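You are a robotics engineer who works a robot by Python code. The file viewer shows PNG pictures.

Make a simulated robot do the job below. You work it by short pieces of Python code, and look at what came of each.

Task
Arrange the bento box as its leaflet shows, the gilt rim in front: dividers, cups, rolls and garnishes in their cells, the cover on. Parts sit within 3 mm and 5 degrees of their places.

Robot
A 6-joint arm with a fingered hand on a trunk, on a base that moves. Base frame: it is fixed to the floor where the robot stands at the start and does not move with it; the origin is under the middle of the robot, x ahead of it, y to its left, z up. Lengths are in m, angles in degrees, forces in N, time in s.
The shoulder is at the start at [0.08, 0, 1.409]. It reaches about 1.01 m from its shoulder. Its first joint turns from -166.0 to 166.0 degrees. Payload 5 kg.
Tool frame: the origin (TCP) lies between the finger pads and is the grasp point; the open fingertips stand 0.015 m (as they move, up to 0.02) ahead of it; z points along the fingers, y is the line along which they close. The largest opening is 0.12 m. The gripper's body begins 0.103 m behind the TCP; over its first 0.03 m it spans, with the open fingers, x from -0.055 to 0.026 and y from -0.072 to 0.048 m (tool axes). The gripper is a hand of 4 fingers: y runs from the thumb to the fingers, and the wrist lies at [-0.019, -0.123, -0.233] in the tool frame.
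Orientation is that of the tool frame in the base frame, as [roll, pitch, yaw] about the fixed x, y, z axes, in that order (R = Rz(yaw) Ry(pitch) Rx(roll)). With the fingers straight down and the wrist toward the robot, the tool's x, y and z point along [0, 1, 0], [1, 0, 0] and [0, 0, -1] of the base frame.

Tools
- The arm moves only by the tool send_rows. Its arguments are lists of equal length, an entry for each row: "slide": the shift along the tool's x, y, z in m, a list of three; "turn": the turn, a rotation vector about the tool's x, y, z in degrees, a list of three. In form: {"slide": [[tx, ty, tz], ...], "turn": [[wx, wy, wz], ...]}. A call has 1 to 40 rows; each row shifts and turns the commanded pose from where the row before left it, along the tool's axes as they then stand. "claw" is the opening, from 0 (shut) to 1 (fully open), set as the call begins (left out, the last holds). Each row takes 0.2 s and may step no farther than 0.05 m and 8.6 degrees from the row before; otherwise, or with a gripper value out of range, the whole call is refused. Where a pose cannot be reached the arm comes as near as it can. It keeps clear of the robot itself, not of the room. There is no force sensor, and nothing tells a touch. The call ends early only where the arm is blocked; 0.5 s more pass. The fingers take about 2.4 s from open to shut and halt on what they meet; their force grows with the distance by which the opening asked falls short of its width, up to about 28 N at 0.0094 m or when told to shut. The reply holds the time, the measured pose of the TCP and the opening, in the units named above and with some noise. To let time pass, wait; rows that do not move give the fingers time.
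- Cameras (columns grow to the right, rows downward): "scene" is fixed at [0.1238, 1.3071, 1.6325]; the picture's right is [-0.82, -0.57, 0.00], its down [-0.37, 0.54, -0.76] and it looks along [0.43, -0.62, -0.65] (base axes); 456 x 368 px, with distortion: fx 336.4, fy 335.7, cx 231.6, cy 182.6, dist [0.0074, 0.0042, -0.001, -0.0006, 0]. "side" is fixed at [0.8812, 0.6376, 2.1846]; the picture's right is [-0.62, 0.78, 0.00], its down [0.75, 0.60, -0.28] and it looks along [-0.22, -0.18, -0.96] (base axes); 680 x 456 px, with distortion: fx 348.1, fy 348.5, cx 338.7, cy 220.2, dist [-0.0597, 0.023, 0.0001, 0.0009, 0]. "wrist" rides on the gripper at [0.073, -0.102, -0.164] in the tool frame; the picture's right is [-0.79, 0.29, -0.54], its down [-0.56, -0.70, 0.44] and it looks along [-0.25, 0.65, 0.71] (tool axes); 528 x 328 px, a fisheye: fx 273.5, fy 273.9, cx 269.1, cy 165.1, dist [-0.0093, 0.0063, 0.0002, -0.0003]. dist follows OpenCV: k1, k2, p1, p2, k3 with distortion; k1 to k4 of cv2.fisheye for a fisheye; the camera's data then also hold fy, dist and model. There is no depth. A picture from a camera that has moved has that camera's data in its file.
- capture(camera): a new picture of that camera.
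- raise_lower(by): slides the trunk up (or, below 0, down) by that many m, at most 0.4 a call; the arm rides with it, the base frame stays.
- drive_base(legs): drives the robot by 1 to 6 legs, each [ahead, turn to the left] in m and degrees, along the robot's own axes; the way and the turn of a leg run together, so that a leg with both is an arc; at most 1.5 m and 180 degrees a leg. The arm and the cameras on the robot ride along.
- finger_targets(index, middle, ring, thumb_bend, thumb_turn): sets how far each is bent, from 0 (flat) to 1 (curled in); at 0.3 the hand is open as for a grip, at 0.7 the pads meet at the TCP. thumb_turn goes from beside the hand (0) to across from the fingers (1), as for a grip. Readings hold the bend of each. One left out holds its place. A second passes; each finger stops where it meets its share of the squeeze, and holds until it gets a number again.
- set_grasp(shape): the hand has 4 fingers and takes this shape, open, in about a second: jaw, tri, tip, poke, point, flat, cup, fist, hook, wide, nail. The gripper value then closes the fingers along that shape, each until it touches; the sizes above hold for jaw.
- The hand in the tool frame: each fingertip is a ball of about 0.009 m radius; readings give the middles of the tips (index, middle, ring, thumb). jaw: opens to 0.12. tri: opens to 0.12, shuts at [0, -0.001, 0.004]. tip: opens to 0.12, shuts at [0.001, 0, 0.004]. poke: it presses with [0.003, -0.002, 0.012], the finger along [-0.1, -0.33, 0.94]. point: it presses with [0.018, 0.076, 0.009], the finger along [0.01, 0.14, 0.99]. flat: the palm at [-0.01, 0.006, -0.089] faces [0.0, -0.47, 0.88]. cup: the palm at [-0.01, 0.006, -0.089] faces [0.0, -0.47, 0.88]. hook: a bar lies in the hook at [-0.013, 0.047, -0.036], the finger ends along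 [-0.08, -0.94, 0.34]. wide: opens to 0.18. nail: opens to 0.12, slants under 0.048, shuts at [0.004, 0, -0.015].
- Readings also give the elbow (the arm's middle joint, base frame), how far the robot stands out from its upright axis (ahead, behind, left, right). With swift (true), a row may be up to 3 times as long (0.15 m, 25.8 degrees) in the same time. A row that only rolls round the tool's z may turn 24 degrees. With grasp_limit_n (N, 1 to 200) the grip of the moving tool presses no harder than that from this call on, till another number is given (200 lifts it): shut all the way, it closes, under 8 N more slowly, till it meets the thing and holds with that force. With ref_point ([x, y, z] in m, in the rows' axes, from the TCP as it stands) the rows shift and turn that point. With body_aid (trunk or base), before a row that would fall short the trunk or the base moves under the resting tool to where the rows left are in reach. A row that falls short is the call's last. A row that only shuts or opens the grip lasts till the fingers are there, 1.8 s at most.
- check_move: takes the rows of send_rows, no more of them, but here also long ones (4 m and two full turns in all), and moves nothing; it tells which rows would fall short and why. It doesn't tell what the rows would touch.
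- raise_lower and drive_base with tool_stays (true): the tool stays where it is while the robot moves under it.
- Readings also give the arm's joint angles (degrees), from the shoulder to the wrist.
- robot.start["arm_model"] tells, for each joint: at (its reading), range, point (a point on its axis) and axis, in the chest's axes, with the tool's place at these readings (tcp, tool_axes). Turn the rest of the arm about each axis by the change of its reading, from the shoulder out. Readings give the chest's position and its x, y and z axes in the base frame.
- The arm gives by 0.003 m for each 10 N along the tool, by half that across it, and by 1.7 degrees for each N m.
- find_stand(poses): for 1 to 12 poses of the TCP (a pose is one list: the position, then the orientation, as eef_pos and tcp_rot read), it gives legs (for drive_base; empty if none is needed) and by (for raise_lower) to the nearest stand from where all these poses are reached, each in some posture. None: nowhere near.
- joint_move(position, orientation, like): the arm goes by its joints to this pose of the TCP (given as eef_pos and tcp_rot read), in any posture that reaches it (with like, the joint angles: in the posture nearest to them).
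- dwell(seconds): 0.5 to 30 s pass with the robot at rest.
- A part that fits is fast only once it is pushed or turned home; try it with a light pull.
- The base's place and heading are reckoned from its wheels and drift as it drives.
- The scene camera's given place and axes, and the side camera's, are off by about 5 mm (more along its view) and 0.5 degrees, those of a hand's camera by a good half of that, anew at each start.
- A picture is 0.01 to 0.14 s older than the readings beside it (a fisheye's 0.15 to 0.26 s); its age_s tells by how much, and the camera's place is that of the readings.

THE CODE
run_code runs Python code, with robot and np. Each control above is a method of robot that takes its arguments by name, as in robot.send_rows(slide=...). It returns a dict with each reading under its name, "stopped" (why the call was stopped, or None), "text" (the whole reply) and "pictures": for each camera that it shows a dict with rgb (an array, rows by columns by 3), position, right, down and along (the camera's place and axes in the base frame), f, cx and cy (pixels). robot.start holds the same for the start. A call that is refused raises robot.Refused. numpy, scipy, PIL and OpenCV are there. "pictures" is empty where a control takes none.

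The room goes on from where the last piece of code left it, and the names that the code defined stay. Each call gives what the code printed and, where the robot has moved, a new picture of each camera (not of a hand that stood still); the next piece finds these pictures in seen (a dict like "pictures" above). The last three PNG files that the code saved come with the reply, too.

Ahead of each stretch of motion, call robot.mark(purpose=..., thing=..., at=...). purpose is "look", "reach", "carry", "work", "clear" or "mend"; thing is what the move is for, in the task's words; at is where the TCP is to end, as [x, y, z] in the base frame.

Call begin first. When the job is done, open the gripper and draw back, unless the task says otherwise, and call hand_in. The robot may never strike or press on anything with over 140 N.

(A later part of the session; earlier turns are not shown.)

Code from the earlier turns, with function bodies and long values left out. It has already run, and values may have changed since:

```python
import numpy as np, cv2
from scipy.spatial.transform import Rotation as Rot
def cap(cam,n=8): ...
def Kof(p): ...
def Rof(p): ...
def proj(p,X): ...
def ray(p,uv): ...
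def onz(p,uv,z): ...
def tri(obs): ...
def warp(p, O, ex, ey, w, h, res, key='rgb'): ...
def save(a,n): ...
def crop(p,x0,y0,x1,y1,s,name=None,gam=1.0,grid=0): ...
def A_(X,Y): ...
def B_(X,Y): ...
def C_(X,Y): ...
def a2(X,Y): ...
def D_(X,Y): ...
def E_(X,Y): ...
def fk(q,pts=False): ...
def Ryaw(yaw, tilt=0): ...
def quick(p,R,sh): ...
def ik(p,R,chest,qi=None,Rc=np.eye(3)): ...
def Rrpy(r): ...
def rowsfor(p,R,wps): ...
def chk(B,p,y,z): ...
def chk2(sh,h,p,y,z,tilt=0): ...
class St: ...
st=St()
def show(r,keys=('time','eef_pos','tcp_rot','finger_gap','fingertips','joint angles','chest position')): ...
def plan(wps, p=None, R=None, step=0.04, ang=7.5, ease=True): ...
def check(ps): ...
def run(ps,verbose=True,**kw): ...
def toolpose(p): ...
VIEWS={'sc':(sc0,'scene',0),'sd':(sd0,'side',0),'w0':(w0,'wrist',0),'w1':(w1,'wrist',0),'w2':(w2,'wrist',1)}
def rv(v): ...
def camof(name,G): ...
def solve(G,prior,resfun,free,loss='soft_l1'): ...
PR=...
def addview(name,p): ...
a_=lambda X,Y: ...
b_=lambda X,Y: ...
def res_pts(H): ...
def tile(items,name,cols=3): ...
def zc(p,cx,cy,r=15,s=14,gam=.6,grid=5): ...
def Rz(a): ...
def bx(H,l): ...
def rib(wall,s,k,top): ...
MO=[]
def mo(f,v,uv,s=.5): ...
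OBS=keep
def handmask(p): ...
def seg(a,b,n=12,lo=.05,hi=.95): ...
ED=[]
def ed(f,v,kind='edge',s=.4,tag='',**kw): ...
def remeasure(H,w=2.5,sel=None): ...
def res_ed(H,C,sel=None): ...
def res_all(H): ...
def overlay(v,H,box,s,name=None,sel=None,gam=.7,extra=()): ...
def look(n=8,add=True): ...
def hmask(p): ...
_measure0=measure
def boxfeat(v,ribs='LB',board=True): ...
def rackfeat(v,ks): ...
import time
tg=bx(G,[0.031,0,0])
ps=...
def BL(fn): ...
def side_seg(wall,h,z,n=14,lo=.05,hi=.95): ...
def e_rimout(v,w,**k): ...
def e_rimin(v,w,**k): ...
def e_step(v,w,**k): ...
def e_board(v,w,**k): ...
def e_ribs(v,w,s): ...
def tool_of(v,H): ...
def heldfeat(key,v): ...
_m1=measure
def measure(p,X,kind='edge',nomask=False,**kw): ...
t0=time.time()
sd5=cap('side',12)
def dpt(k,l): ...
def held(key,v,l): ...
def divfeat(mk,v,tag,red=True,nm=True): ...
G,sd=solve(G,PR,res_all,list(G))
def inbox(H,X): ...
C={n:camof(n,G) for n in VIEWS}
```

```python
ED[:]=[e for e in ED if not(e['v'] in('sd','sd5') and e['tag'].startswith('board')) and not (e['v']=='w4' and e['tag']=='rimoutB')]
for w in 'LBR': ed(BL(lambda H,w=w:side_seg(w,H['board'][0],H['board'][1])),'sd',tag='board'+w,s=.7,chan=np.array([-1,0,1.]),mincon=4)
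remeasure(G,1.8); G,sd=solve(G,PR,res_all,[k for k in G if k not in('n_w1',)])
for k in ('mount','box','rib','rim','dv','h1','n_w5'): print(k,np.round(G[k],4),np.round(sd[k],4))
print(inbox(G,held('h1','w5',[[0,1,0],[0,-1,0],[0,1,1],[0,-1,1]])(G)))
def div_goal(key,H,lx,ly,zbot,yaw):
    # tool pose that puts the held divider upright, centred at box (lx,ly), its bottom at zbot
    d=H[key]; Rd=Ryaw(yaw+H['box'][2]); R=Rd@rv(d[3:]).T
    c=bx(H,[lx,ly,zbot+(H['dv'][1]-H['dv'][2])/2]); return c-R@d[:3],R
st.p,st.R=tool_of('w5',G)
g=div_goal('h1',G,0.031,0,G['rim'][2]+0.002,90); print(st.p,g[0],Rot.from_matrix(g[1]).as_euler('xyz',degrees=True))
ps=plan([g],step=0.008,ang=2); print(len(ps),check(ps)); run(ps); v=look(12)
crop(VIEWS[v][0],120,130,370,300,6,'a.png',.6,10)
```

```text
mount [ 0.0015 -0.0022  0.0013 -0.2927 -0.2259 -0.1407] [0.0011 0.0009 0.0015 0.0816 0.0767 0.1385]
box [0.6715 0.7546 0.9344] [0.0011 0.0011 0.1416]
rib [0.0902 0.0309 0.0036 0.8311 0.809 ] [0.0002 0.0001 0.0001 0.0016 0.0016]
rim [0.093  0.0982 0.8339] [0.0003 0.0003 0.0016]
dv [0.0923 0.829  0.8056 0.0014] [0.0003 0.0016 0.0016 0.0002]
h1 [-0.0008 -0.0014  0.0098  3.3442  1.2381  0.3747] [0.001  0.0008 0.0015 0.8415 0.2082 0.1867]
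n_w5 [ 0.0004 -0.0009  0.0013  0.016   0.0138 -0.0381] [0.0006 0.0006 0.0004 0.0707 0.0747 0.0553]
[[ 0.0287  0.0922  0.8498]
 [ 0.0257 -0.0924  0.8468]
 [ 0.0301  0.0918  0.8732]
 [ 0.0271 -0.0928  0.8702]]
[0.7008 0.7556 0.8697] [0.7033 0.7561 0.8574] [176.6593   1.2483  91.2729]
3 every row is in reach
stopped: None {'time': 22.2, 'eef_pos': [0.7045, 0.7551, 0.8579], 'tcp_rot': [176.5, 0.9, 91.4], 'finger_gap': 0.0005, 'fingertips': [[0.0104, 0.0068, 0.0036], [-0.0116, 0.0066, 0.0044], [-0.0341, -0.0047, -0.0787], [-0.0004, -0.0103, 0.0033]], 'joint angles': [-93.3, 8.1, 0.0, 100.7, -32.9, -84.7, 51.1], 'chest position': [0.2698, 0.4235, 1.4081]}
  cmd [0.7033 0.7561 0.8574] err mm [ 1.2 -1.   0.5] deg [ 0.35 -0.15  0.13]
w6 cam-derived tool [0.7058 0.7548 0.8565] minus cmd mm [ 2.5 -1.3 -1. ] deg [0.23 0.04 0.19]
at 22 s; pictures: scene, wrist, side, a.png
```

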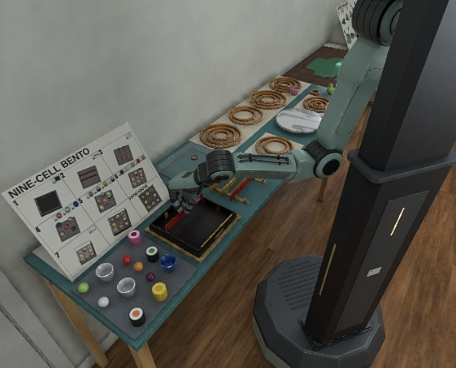

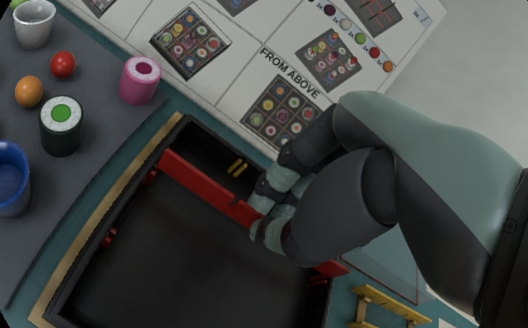

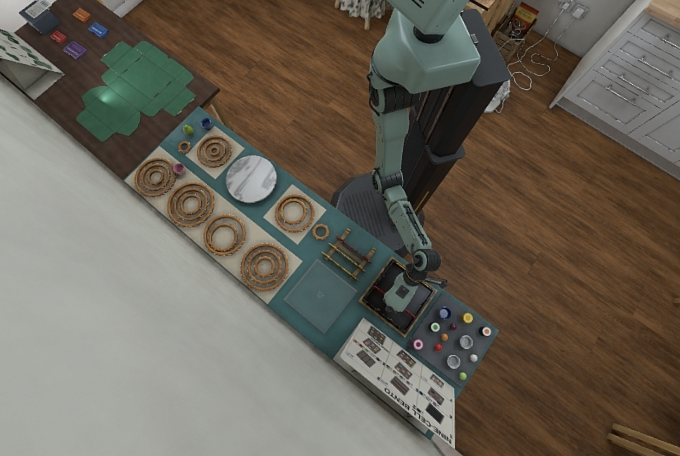

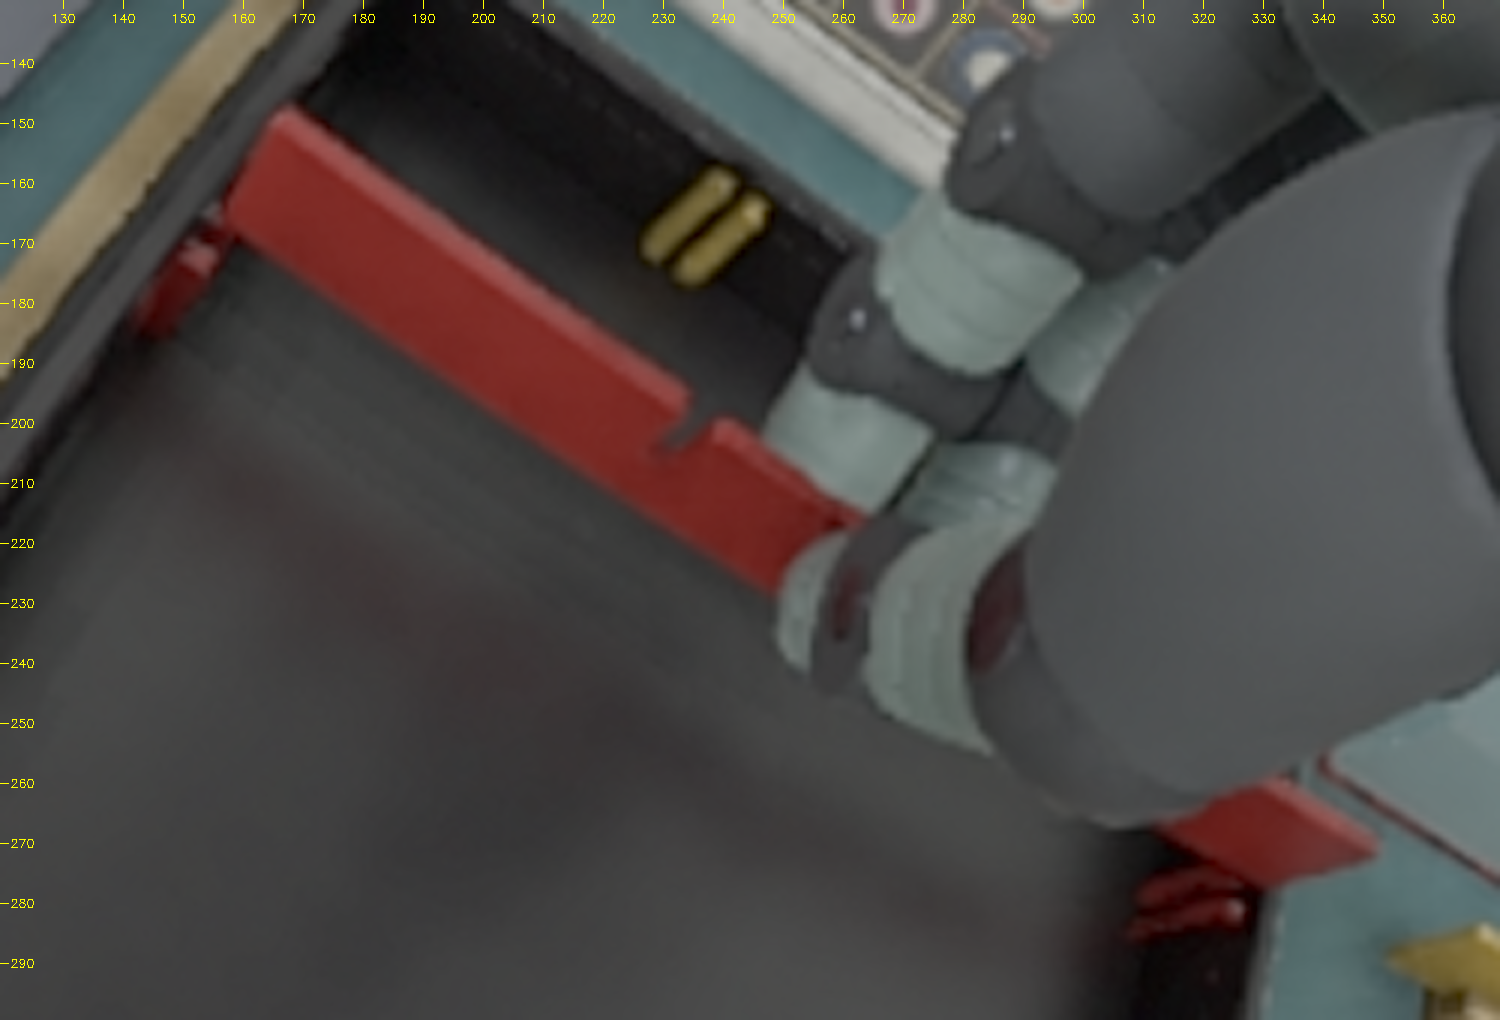

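```python
for k in PR:
    if k.startswith('n_'): PR[k]=(np.zeros(6),np.array([.001]*3+[.1]*3))
def addview(name,p):
    VIEWS[name]=(p,'wrist',1); G['n_'+name]=np.zeros(6); PR['n_'+name]=(np.zeros(6),np.array([.001]*3+[.1]*3))
def local(views,free,ws=(3,2,1.6),tags=None):
    global G
    sel=[e for e in ED if e['v'] in views and (tags is None or e['tag'] in tags)]
    def res(H):
        C={n:camof(n,H) for n in views}; r=[(proj(C[v],f(H))[0]-uv)/s for f,v,uv,s in MO if v in views and tags is None]
        return np.concatenate(r+res_ed(H,C,sel))
    for w in ws:
        remeasure(G,w,sel); G,sd=solve(G,PR,res,free)
    C={n:camof(n,G) for n in views}
    print('resid',[(e['tag'],int(e['ok'].sum()),round(float(r.mean()*e['s']),2)) for e,r in zip(sel,res_ed(G,C,sel)) if len(r)])
    for k in free: print(k,np.round(G[k],4),'sd',np.round(sd[k],4))
def e_ribsR(v,s,nomask=True):
    for k in (1,-1): ed(lambda H,k=k:seg(rib('R',s,k,0)(H),rib('R',s,k,1)(H),5,.15,.7),v,'ridge',tag='rib',w=1.8,mincon=4,s=.4,nomask=nomask,chan=np.array([1,-.1,-.1]))
def overbox(v):
    e_rimout(v,'B',hi=.6,n=12); e_step(v,'L'); e_board(v,'L'); e_ribs(v,'B',1)
    ed(BL(lambda H:side_seg('R',H['rim'][1],H['rim'][2],8,.45,.7)),v,tag='rimoutR',chan=np.array([-1,.5,.5]),mincon=4)
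overbox('w6'); e_ribsR('w6',1); 
G['h1b']=G['h1'].copy(); PR['h1b']=(G['h1'].copy(),np.array([.0005]*3+[.5,.3,.3])); divfeat(lambda l:held('h1b','w6',l),'w6','h1b',nm='h')
local(['w6'],['n_w6','h1b'])
print(inbox(G,held('h1b','w6',[[0,1,0],[0,-1,0],[0,1,1],[0,-1,1]])(G)))
rt=[np.array([rib(w,1,k,1)(G),rib(w,1,k,0)(G)]) for w in 'LR' for k in(1,-1)]
tile([overlay('w6',G,(135,145,185,195),16,gam=.55,extra=rt),overlay('w6',G,(300,250,350,300),16,gam=.55,extra=rt)],'a.png',2); overlay('w6',G,(20,100,370,328),4,'b.png')
```

```text
resid [('rimoutB', 8, 0.03), ('stepL', 14, -0.04), ('boardL', 14, 0.15), ('rib', 4, -0.08), ('rib', 4, -0.21), ('rimoutR', 4, -0.1), ('rib', 5, 0.22), ('rib', 5, -0.23), ('h1b', 7, 0.01), ('h1b', 16, 0.03), ('h1b', 14, -0.03), ('h1b', 5, 0.02), ('h1b', 4, -0.12), ('h1b', 4, 0.07), ('h1b', 4, -0.05)]
n_w6 [-0.0015  0.0003  0.0007  0.0724  0.0101 -0.1494] sd [0.0002 0.0001 0.0002 0.0837 0.0918 0.0484]
h1b [-0.0008 -0.0014  0.0097  3.3598  1.0741  0.3976] sd [0.0001 0.0001 0.0002 0.2232 0.1422 0.0879]
[[ 0.0319  0.0913  0.836 ]
 [ 0.032  -0.0934  0.8356]
 [ 0.032   0.0912  0.8594]
 [ 0.032  -0.0934  0.859 ]]
at 22 s; pictures: a.png, b.png
```

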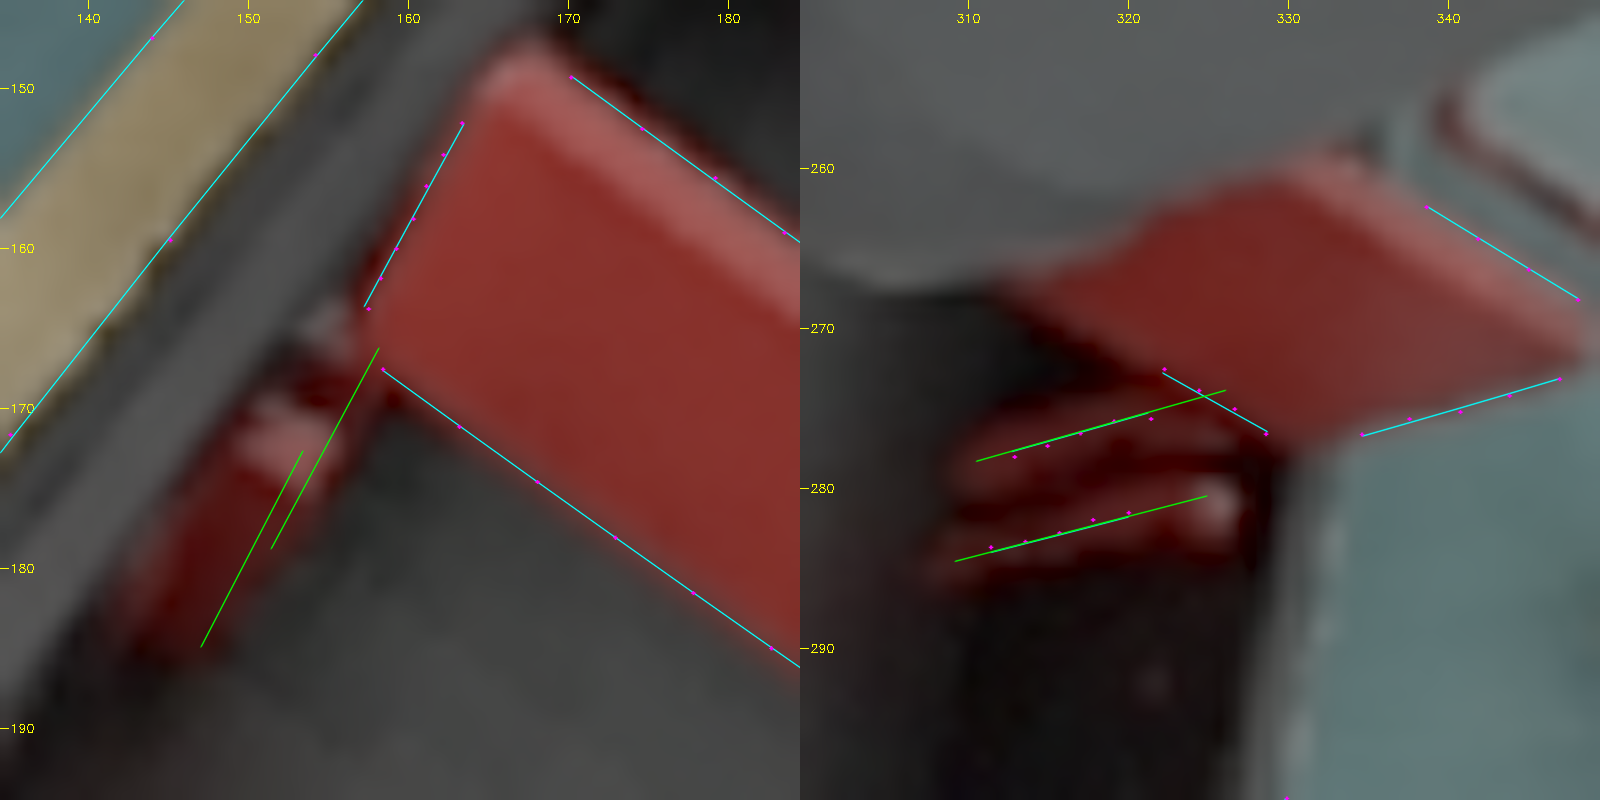

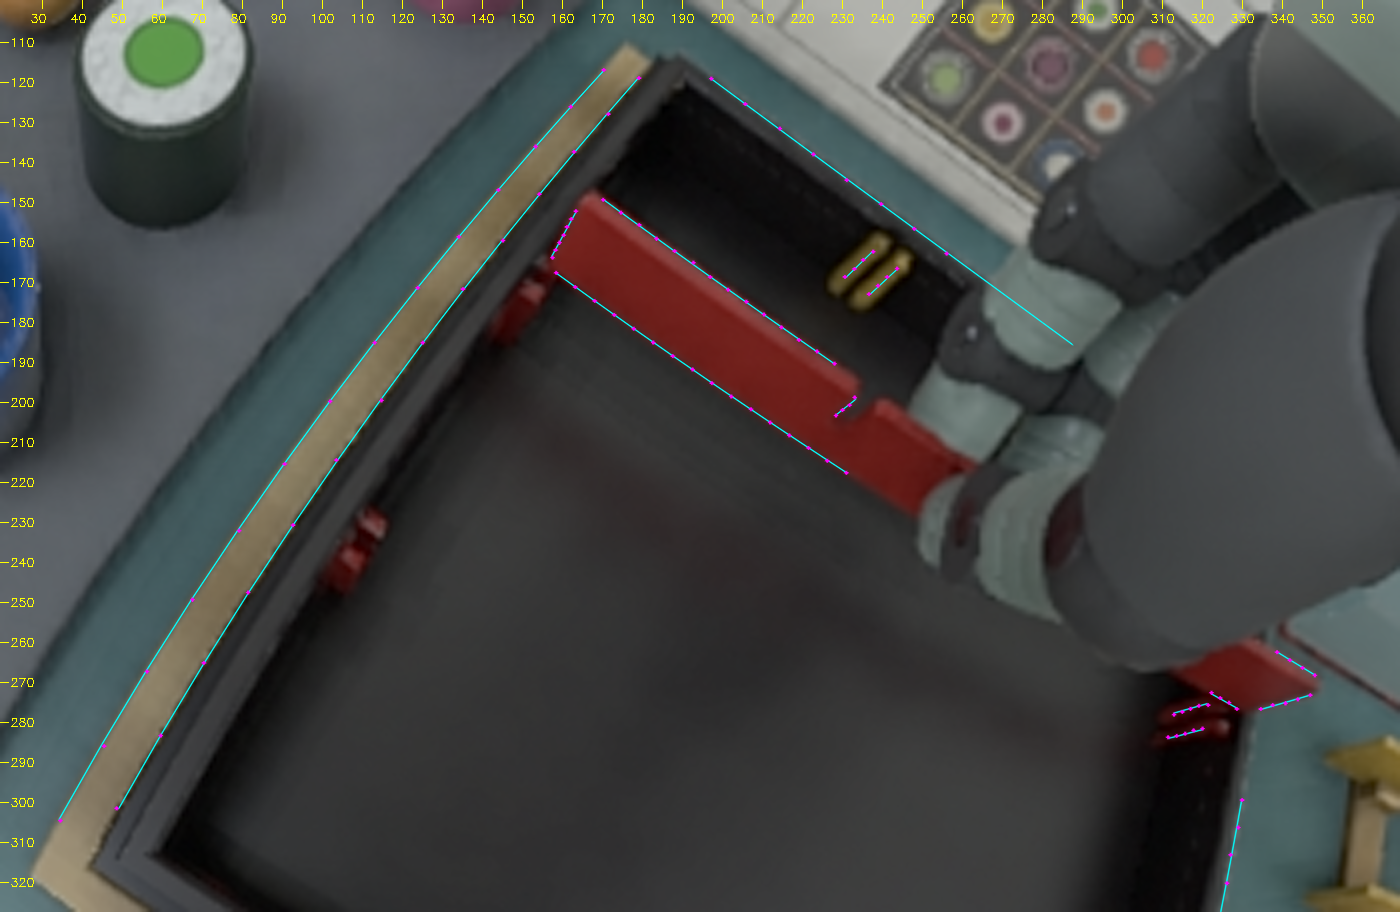

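```python
st.p,st.R=tool_of('w6',G)
d=Rz(G['box'][2])@np.array([-0.0009,0.001,0])
ps=[(st.p+d+[0,0,-0.0007],st.R),(st.p+d+[0,0,-0.004],st.R),(st.p+d+[0,0,-0.009],st.R)]
run(ps); v=look(12)
overbox(v); G['h1c']=G['h1b'].copy(); PR['h1c']=(G['h1b'].copy(),np.array([.001]*3+[1,1,.5])); divfeat(lambda l:held('h1c','w7',l),v,'h1c',nm='h')
ED[:]=[e for e in ED if not(e['tag']=='h1c' and len(e['f'](G))==4 and e['kw'].get('nomask') and np.mean(e['f'](G)[:,2])<0.835)]
local([v],['n_'+v,'h1c'])
print(inbox(G,held('h1c',v,[[0,1,0],[0,-1,0],[0,1,1],[0,-1,1]])(G)))
tile([overlay(v,G,(135,140,185,190),16,gam=.55,extra=rt),overlay(v,G,(305,250,355,300),16,gam=.55,extra=rt)],'a.png',2)
```

```text
stopped: None {'time': 23.2, 'eef_pos': [0.705, 0.7558, 0.8499], 'tcp_rot': [176.5, 0.9, 91.4], 'finger_gap': 0.0005, 'fingertips': [[0.0122, 0.0067, 0.0047], [-0.0116, 0.0066, 0.0044], [-0.0341, -0.0047, -0.0787], [-0.0004, -0.0103, 0.0033]], 'joint angles': [-93.4, 7.8, 0.0, 99.7, -33.0, -83.6, 51.9], 'chest position': [0.2696, 0.4234, 1.4081]}
  cmd [0.7034 0.756  0.8482] err mm [ 1.6 -0.2  1.7] deg [ 0.05 -0.2   0.09]
w7 cam-derived tool [0.7034 0.7549 0.8492] minus cmd mm [ 0.  -1.1  1. ] deg [-0.   -0.15  0.17]
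resid [('rimoutB', 8, 0.09), ('stepL', 14, 0.03), ('boardL', 14, 0.13), ('rib', 4, -0.24), ('rib', 4, -0.34), ('rimoutR', 4, -0.19), ('h1c', 7, 0.04), ('h1c', 15, 0.01), ('h1c', 14, -0.1), ('h1c', 5, -0.02), ('h1c', 4, 0.37), ('h1c', 3, -0.11)]
n_w7 [-0.0004  0.0011  0.0016  0.1532 -0.0464 -0.1389] sd [0.0003 0.0001 0.0002 0.0857 0.0948 0.0482]
h1c [-0.0007 -0.0016  0.0113  3.9681  1.2151  0.4087] sd [0.0001 0.0002 0.0003 0.2839 0.1823 0.113 ]
[[ 0.0305  0.0925  0.8284]
 [ 0.0306 -0.0921  0.827 ]
 [ 0.0307  0.0923  0.8518]
 [ 0.0308 -0.0923  0.8504]]
at 23 s; pictures: scene, wrist, side, a.png
```

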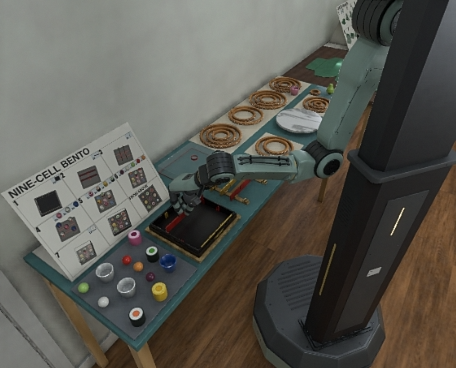

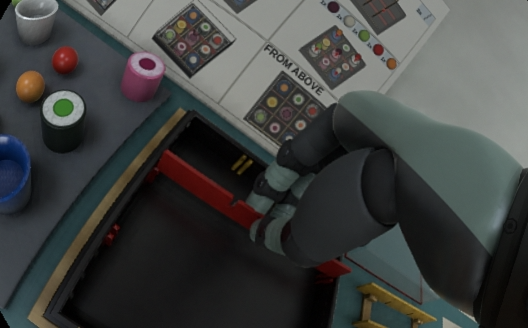

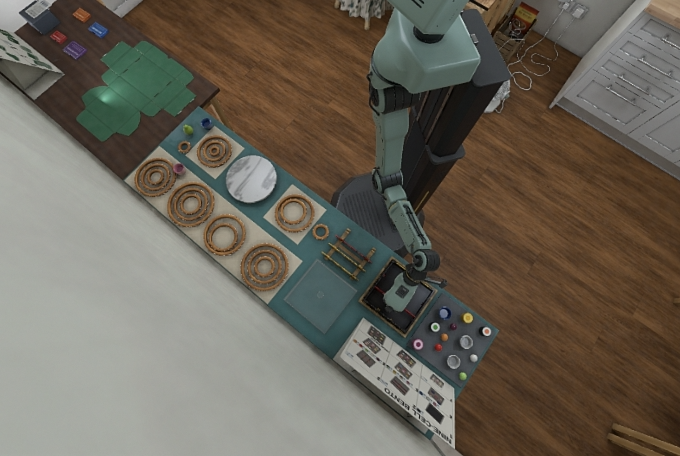

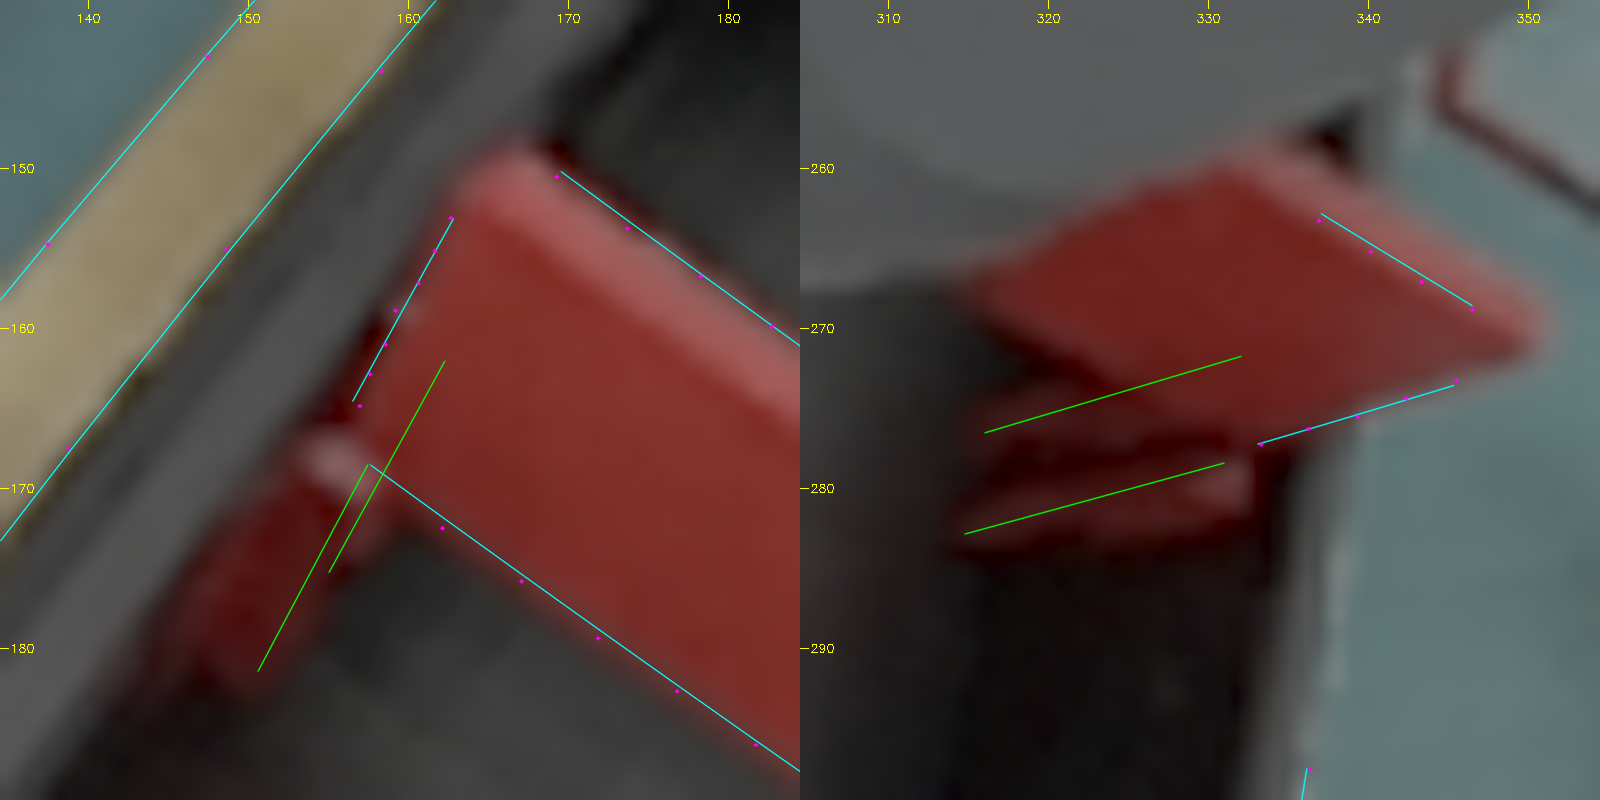

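```python
G['h1c']=G['h1b'].copy(); G['h1c'][4]-=1.2; PR['h1c']=(G['h1b'].copy(),np.array([.001]*3+[1,2,.5]))
for e in ED:
    if e['tag']=='h1c' and e['kw'].get('nomask') and len(e['f'](G))==4: e['kw']['chan']=np.array([-1,.6,.4])*-1; ee=e
m,n,ok=measure(camof('w7',G),ee['f'](G),w=3,nomask=True,chan=np.array([1,-.6,-.4])); print(n[0],ok)
if not ok.any(): ee['kw']['chan']=np.array([-1,.6,.4])
local(['w7'],['n_w7','h1c'],ws=(2.5,1.5,1.2))
print(inbox(G,held('h1c','w7',[[0,1,0],[0,-1,0],[0,1,1],[0,-1,1]])(G)))
ol=[held('h1c','w7',[[-1,-.7,0],[-1,-1,0],[-1,-1,1],[1,-1,1],[1,-.7,1]])(G),held('h1c','w7',[[-1,.7,0],[-1,1,0],[-1,1,1],[1,1,1],[1,.7,1]])(G)]
tile([overlay('w7',G,(135,140,185,190),16,gam=.5,extra=ol),overlay('w7',G,(305,250,355,300),16,gam=.5,extra=ol),crop(VIEWS['w7'][0],135,140,185,190,16,None,.45),crop(VIEWS['w7'][0],305,250,355,300,16,None,.45)],'a.png',2)
```

```text
[ 0.5104 -0.8599] [False False False False]
resid [('rimoutB', 8, 0.09), ('stepL', 14, 0.03), ('boardL', 14, 0.14), ('rib', 4, -0.24), ('rib', 4, -0.34), ('rimoutR', 4, -0.19), ('h1c', 7, 0.01), ('h1c', 16, 0.05), ('h1c', 14, -0.02), ('h1c', 5, -0.0), ('h1c', 4, 0.01), ('h1c', 3, -0.11)]
n_w7 [-0.0004  0.0011  0.0016  0.1547 -0.0469 -0.1378] sd [0.0003 0.0001 0.0002 0.0857 0.0948 0.0482]
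h1c [-0.0008 -0.0015  0.0097  4.6397 -0.1374  0.3005] sd [0.0001 0.0002 0.0003 0.2694 0.1823 0.1173]
[[ 0.0303  0.0921  0.8278]
 [ 0.0306 -0.0925  0.8308]
 [ 0.0307  0.0925  0.8512]
 [ 0.0311 -0.0921  0.8542]]
at 23 s; pictures: a.png
```

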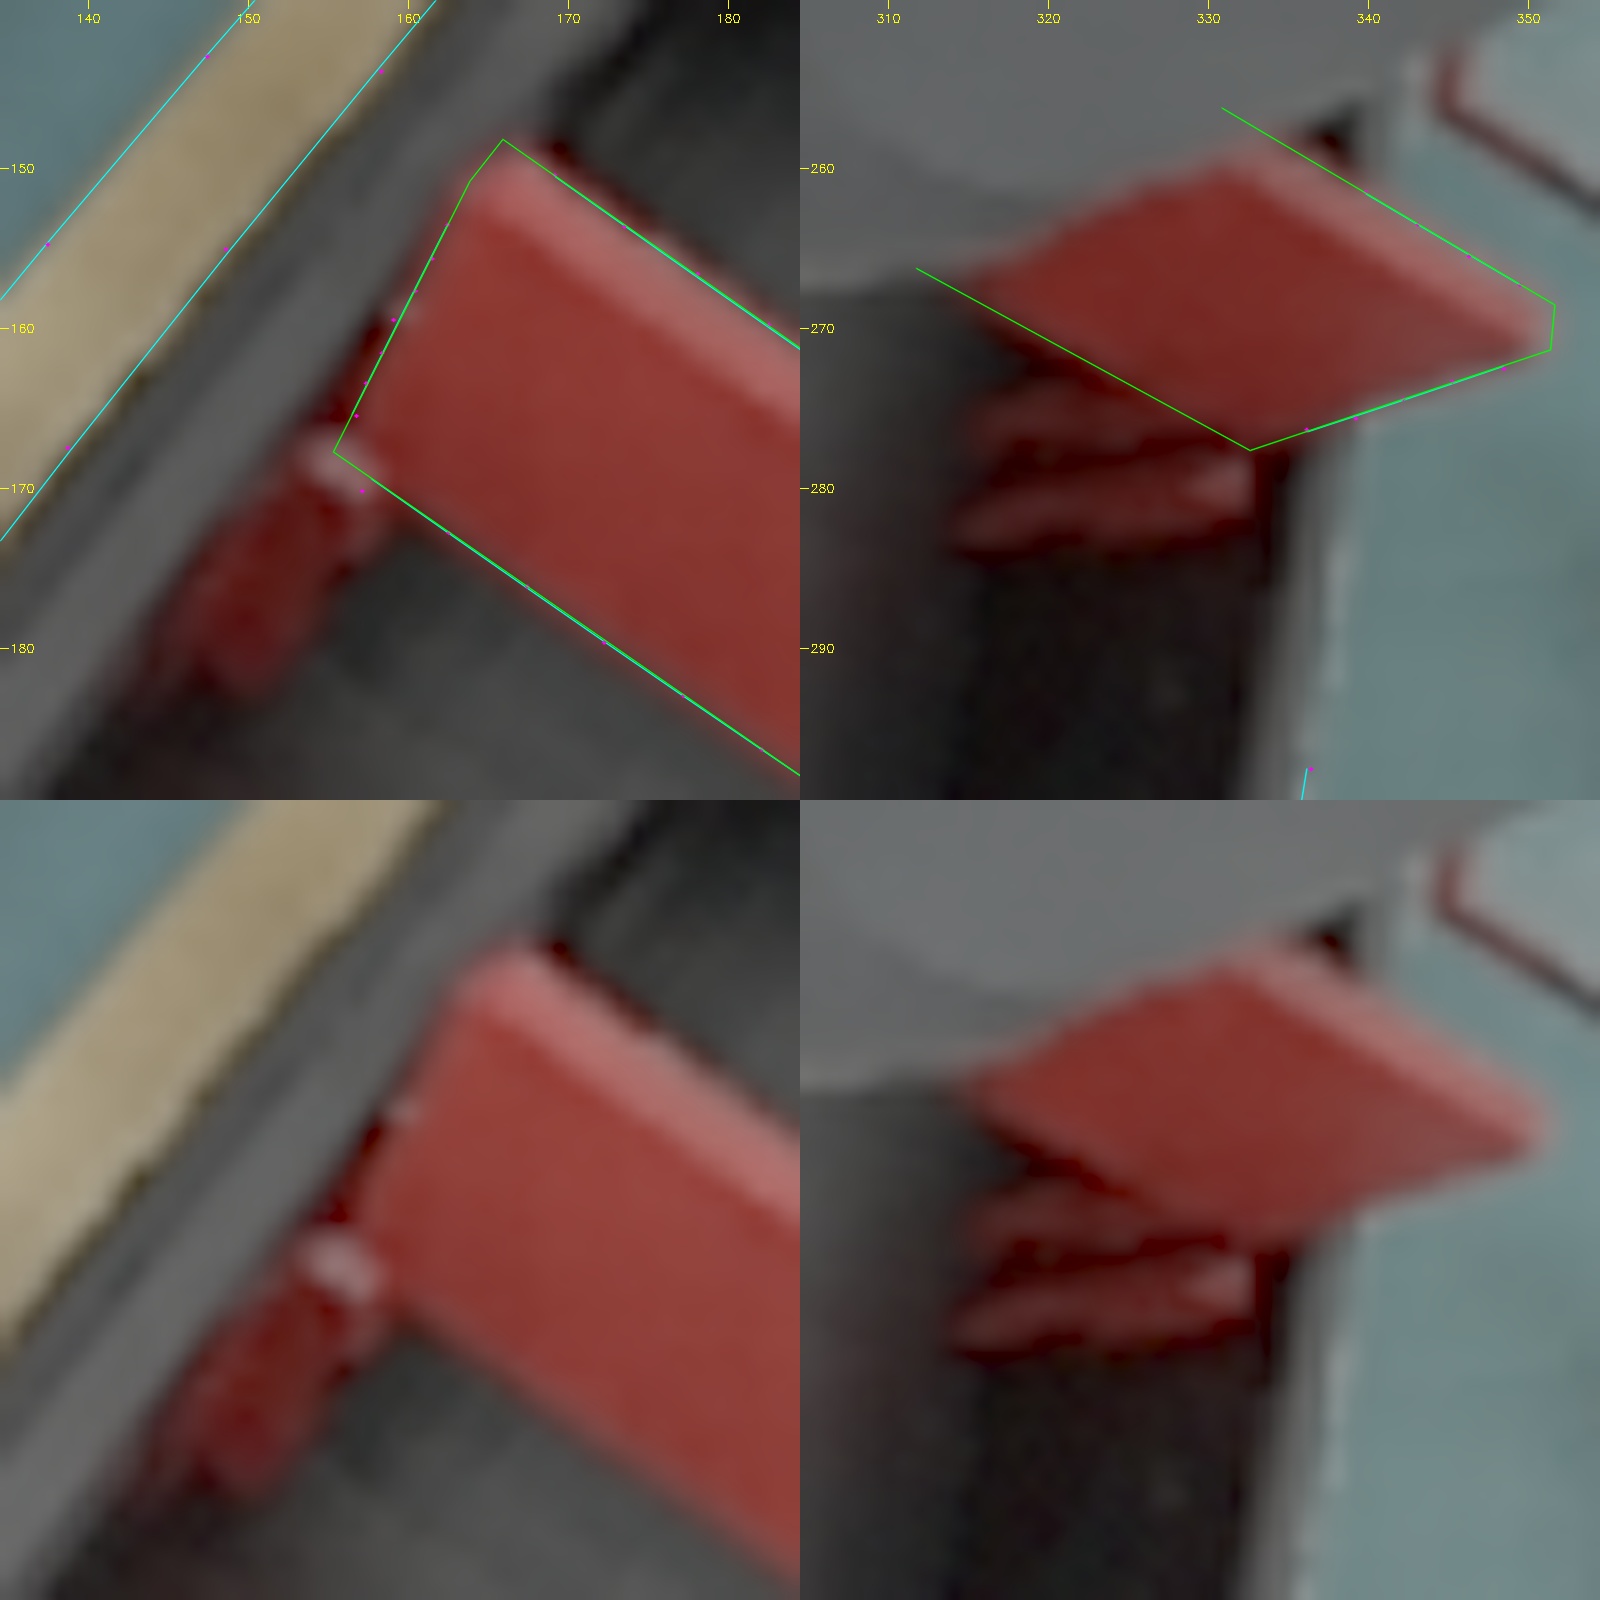

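```python
# leaflet plane and table-level surfaces for tracked points
def surf(c,uv):
    d=ray(c,uv); a=G['P_leafBR']; b=G['P_leafBL']; up=np.array([0.5,0.008,0.866]); n=np.cross(b-a,up); n/=np.linalg.norm(n)
    t=((a-c['position'])@n)/(d@n); return c['position']+d*t[:,None]
def gray(p): return cv2.cvtColor(p['rgb'],cv2.COLOR_RGB2GRAY)
def track(va,vb,mask):
    ga,gb=gray(VIEWS[va][0]),gray(VIEWS[vb][0]); pts=cv2.goodFeaturesToTrack(ga,60,0.05,8,mask=mask).reshape(-1,2)
    X=surf(camof(va,G),pts); p1=proj(camof(vb,G),X).astype(np.float32)
    q,s,e=cv2.calcOpticalFlowPyrLK(ga,gb,pts,p1.copy(),winSize=(11,11),maxLevel=0,flags=cv2.OPTFLOW_USE_INITIAL_FLOW)
    ok=(s.ravel()==1)&(np.linalg.norm(q-p1,axis=1)<3); return X[ok],q[ok]
mk=np.zeros((328,528),np.uint8); cv2.fillPoly(mk,[np.int32([(100,6),(430,6),(385,75),(330,80),(300,125),(270,130),(240,120),(170,70)])],1)
X,q=track('w6','w7',mk); print(len(X),(q-proj(camof('w7',G),X)).mean(0))
for x,u in zip(X[:30],q[:30]): mo((lambda x:lambda H:x)(x),'w7',u,.4)
for k in (-1,): ed(lambda H,k=k:seg(rib('R',1,k,0)(H),rib('R',1,k,1)(H),6,.15,.7),'w7','ridge',tag='rib',w=1.8,mincon=4,s=.4,nomask=True,chan=np.array([1,-.1,-.1]))
local(['w7'],['n_w7','h1c'],ws=(1.5,1.2))
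print(tool_of('w6',G)[0],tool_of('w7',G)[0])
print(inbox(G,held('h1c','w7',[[0,1,0],[0,-1,0],[0,1,1],[0,-1,1]])(G)))
# rib profiles across the right-hand slot, in box x
for v in ('w5','w6','w7'):
    c=camof(v,G); xs=np.arange(0.022,0.0401,0.001)
    for yy in (-0.0885,):
        pr=np.mean([cv2.remap(c['f32'],*[a.astype(np.float32)[None] for a in proj(c,bx(G,np.c_[xs,xs*0+yy,xs*0+z])).T],cv2.INTER_CUBIC)[0] for z in np.arange(0.812,0.82,0.002)],0)
        print(v,np.round(pr@[.6,.3,.1]).astype(int))
print(np.round(xs*1000).astype(int))
```

```text
60 [-0.0248  0.1304]
resid [('rimoutB', 8, 0.01), ('stepL', 14, 0.02), ('boardL', 14, 0.11), ('rib', 4, -0.3), ('rib', 4, -0.39), ('rimoutR', 4, -0.16), ('h1c', 7, 0.01), ('h1c', 16, 0.05), ('h1c', 14, -0.02), ('h1c', 5, -0.0), ('h1c', 4, 0.01), ('h1c', 3, -0.11), ('rib', 6, 0.18)]
n_w7 [-0.0004  0.0011  0.0016  0.1845 -0.0721 -0.1161] sd [0.0002 0.0001 0.0002 0.0544 0.0544 0.0326]
h1c [-0.0008 -0.0015  0.0097  4.6396 -0.1341  0.3014] sd [0.0001 0.0002 0.0003 0.2693 0.1821 0.1172]
[0.7043 0.755  0.8572] [0.703  0.7561 0.8508]
[[ 0.0303  0.0922  0.8278]
 [ 0.0307 -0.0925  0.8307]
 [ 0.0307  0.0925  0.8513]
 [ 0.0311 -0.0921  0.8541]]
w5 [ 3  7 15 20 23 23 19 12  8  8 13 19 21 18 12  5  2  2 10]
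w6 [ 2  3  5 10 14 12  9  6  9 14 18 20 18 12  6  2  1  1  2]
w7 [ 2  2  3  7 13 13  9  5  5  6 10 13 13 10  6  7 12 19 25]
[22 23 24 25 26 27 28 29 30 31 32 33 34 35 36 37 38 39 40]
at 23 s; pictures: none, as the robot has not moved
```

```python
def divlook(prev,red=True,n=10,pf=None,ribs=True):
    v=look(n); key='h_'+v; overbox(v)
    G[key]=G[prev].copy(); PR[key]=(G[prev].copy(),np.array([.001,.001,.002,2,2,.7]))
    mk=lambda l:held(key,v,l); E=lambda l,**k:ed(mk(l),v,tag=key,s=.3,**k)
    E(seg([-1,1,0],[-1,1,1],5,.55,.9)); E(seg([-1,.9,0],[-1,.2,0],14)); E(seg([1,1,1],[1,.4,1],14),chan=np.array([-1,.3,.3]))
    E(seg([-1,-1,0],[-1,-1,1],4,.55,.9),nomask=True); E(seg([1,-.78,1],[1,-1,1],4,.2,.85),nomask=True,chan=np.array([-1,.6,.4]))
    E(lambda H:seg([-1,(H['notch'][0]+H['notch'][1])/H['dv'][0],.62],[-1,(H['notch'][0]+H['notch'][1])/H['dv'][0],.95],4,0,1),w=1.5)
    local([v],['n_'+v,key]); print(tool_of(v,G)[0]); print(inbox(G,held(key,v,[[0,1,0],[0,-1,0],[0,1,1],[0,-1,1]])(G)))
    ol=[held(key,v,[[-1,-.7,0],[-1,-1,0],[-1,-1,1],[1,-1,1],[1,-.7,1]])(G),held(key,v,[[-1,.7,0],[-1,1,0],[-1,1,1],[1,1,1],[1,.7,1]])(G)]
    tile([overlay(v,G,(135,135,190,190),13,gam=.5,extra=ol),overlay(v,G,(310,245,365,300),13,gam=.5,extra=ol)],'a.png',2)
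    return v,key
d=Rz(G['box'][2])@np.array([0.0003,0.0002,0])
run([(st.p+d+[0,0,-0.0025],st.R),(st.p+d+[0,0,-0.005],st.R)])
v,key=divlook('h1c')
```

```text
stopped: None {'time': 23.8, 'eef_pos': [0.7034, 0.7553, 0.846], 'tcp_rot': [176.6, 1.0, 91.4], 'finger_gap': 0.0005, 'fingertips': [[0.0122, 0.0067, 0.0047], [-0.0116, 0.0066, 0.0044], [-0.0341, -0.0047, -0.0787], [-0.0004, -0.0103, 0.0033]], 'joint angles': [-93.4, 7.8, 0.0, 98.9, -33.0, -83.0, 52.3], 'chest position': [0.2694, 0.4234, 1.4081]}
  cmd [0.7037 0.7562 0.8432] err mm [-0.3 -0.9  2.8] deg [-0.05 -0.1   0.08]
w8 cam-derived tool [0.7048 0.7553 0.8451] minus cmd mm [ 1.1 -0.9  1.9] deg [ 0.07 -0.06  0.14]
resid [('rimoutB', 8, 0.06), ('stepL', 14, 0.05), ('boardL', 14, 0.06), ('rib', 4, -0.26), ('rib', 4, -0.27), ('rimoutR', 4, -0.19), ('h_w8', 5, -0.02), ('h_w8', 14, 0.01), ('h_w8', 14, 0.0), ('h_w8', 3, -0.0), ('h_w8', 4, -0.03), ('h_w8', 3, 0.02)]
n_w8 [-0.0011  0.0002  0.0005  0.1196 -0.0331 -0.153 ] sd [0.0003 0.0001 0.0002 0.0848 0.0945 0.0475]
h_w8 [-0.0006 -0.002   0.0093  5.8296  1.1278  0.2725] sd [0.0001 0.0002 0.0003 0.2964 0.2136 0.1431]
[0.7037 0.7556 0.8456]
[[ 0.0302  0.0921  0.8251]
 [ 0.0305 -0.0925  0.8239]
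 [ 0.0311  0.092   0.8485]
 [ 0.0315 -0.0927  0.8473]]
at 24 s; pictures: scene, wrist, side, a.png
```

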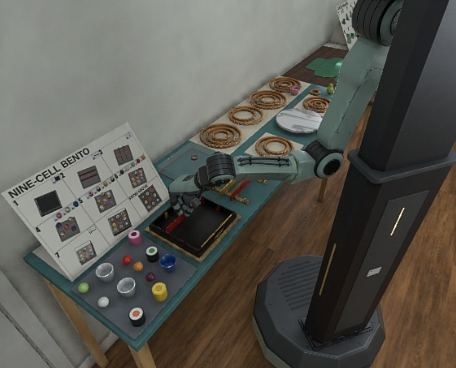

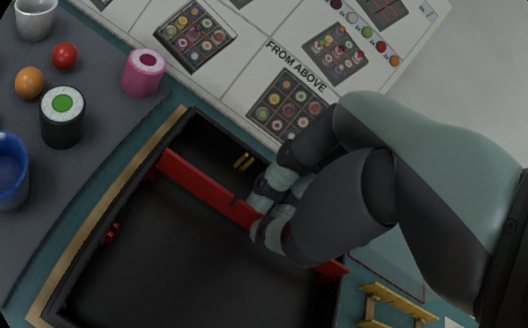

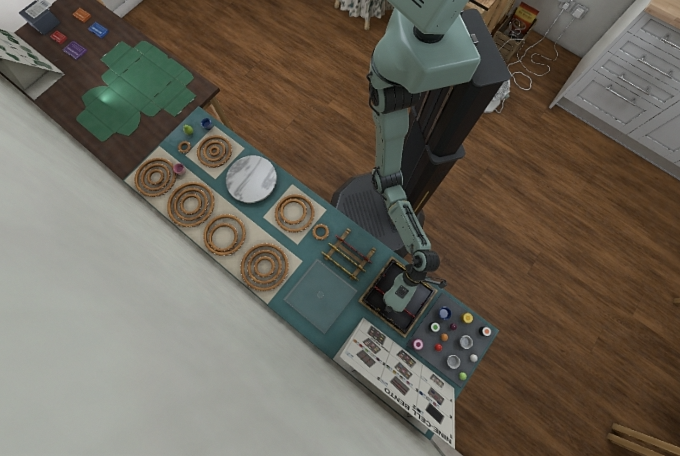

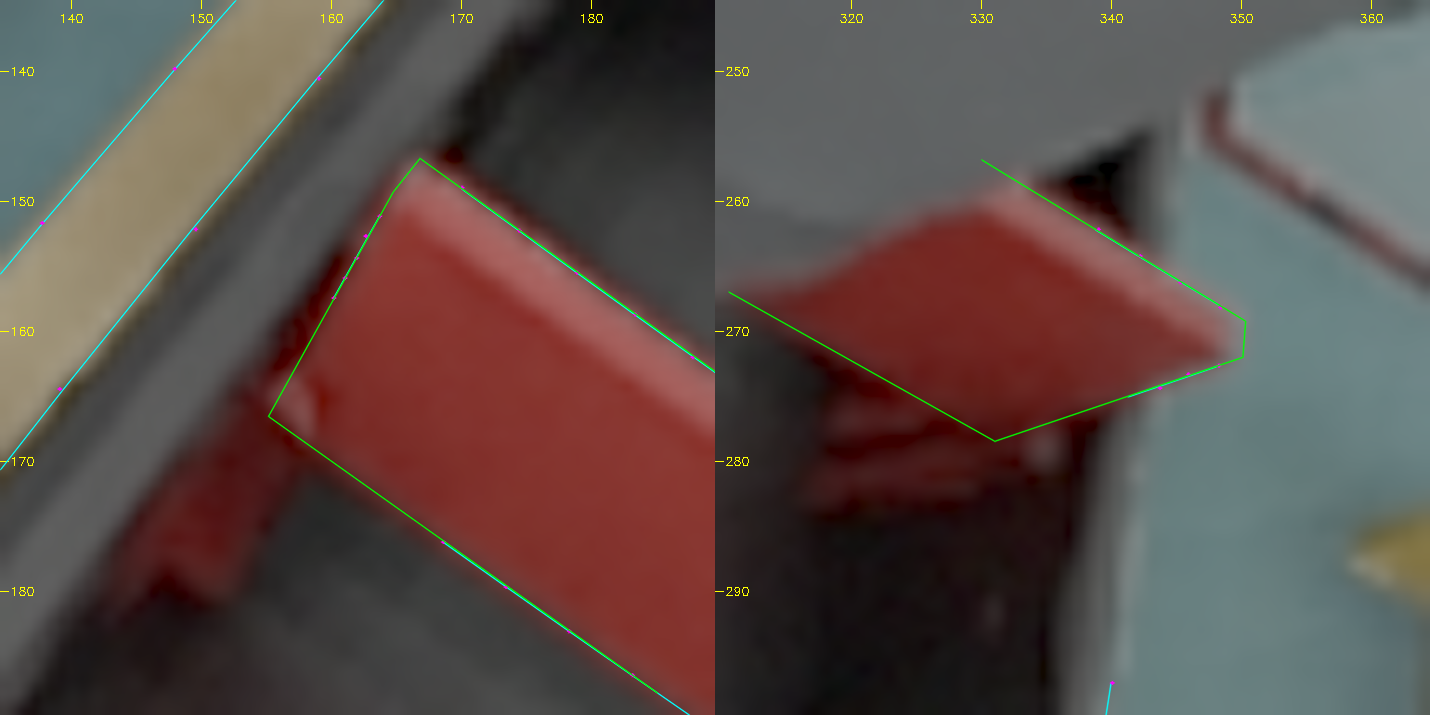

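```python
d=Rz(G['box'][2])@np.array([-0.0006,0.0,0])
run([(st.p+d+[0,0,-z],st.R) for z in (0.004,0.009,0.014,0.0175)])
v,key=divlook(key)
```

```text
stopped: None {'time': 24.8, 'eef_pos': [0.7025, 0.7554, 0.8308], 'tcp_rot': [176.5, 0.8, 91.4], 'finger_gap': 0.0005, 'fingertips': [[0.0122, 0.0067, 0.0047], [-0.0116, 0.0066, 0.0044], [-0.0341, -0.0047, -0.0787], [-0.0004, -0.0103, 0.0033]], 'joint angles': [-93.5, 7.3, 0.0, 97.0, -33.4, -80.9, 53.8], 'chest position': [0.269, 0.4227, 1.4083]}
  cmd [0.7031 0.7562 0.8257] err mm [-0.6 -0.8  5.1] deg [ 0.15 -0.2   0.09]
w9 cam-derived tool [0.7043 0.7556 0.8306] minus cmd mm [ 1.2 -0.7  4.9] deg [ 0.21 -0.26  0.15]
resid [('rimoutB', 7, 0.03), ('stepL', 14, 0.07), ('boardL', 14, -0.03), ('rib', 4, -0.06), ('rib', 4, -0.35), ('rimoutR', 5, -0.08), ('h_w9', 5, -0.28), ('h_w9', 14, -0.01), ('h_w9', 14, -0.01), ('h_w9', 4, -0.13), ('h_w9', 4, -0.09), ('h_w9', 3, 0.07)]
n_w9 [-0.0018 -0.0001  0.      0.0393  0.0005 -0.1799] sd [0.0003 0.0001 0.0002 0.0819 0.093  0.0451]
h_w9 [ 0.0001 -0.0021  0.0084  5.193   3.1272 -1.1622] sd [0.0001 0.0002 0.0004 0.298  0.2077 0.1342]
[0.7025 0.7555 0.8307]
[[ 0.0266  0.0931  0.8143]
 [ 0.0316 -0.0913  0.8065]
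 [ 0.0272  0.0921  0.8377]
 [ 0.0323 -0.0923  0.8299]]
at 25 s; pictures: scene, wrist, side, a.png
```

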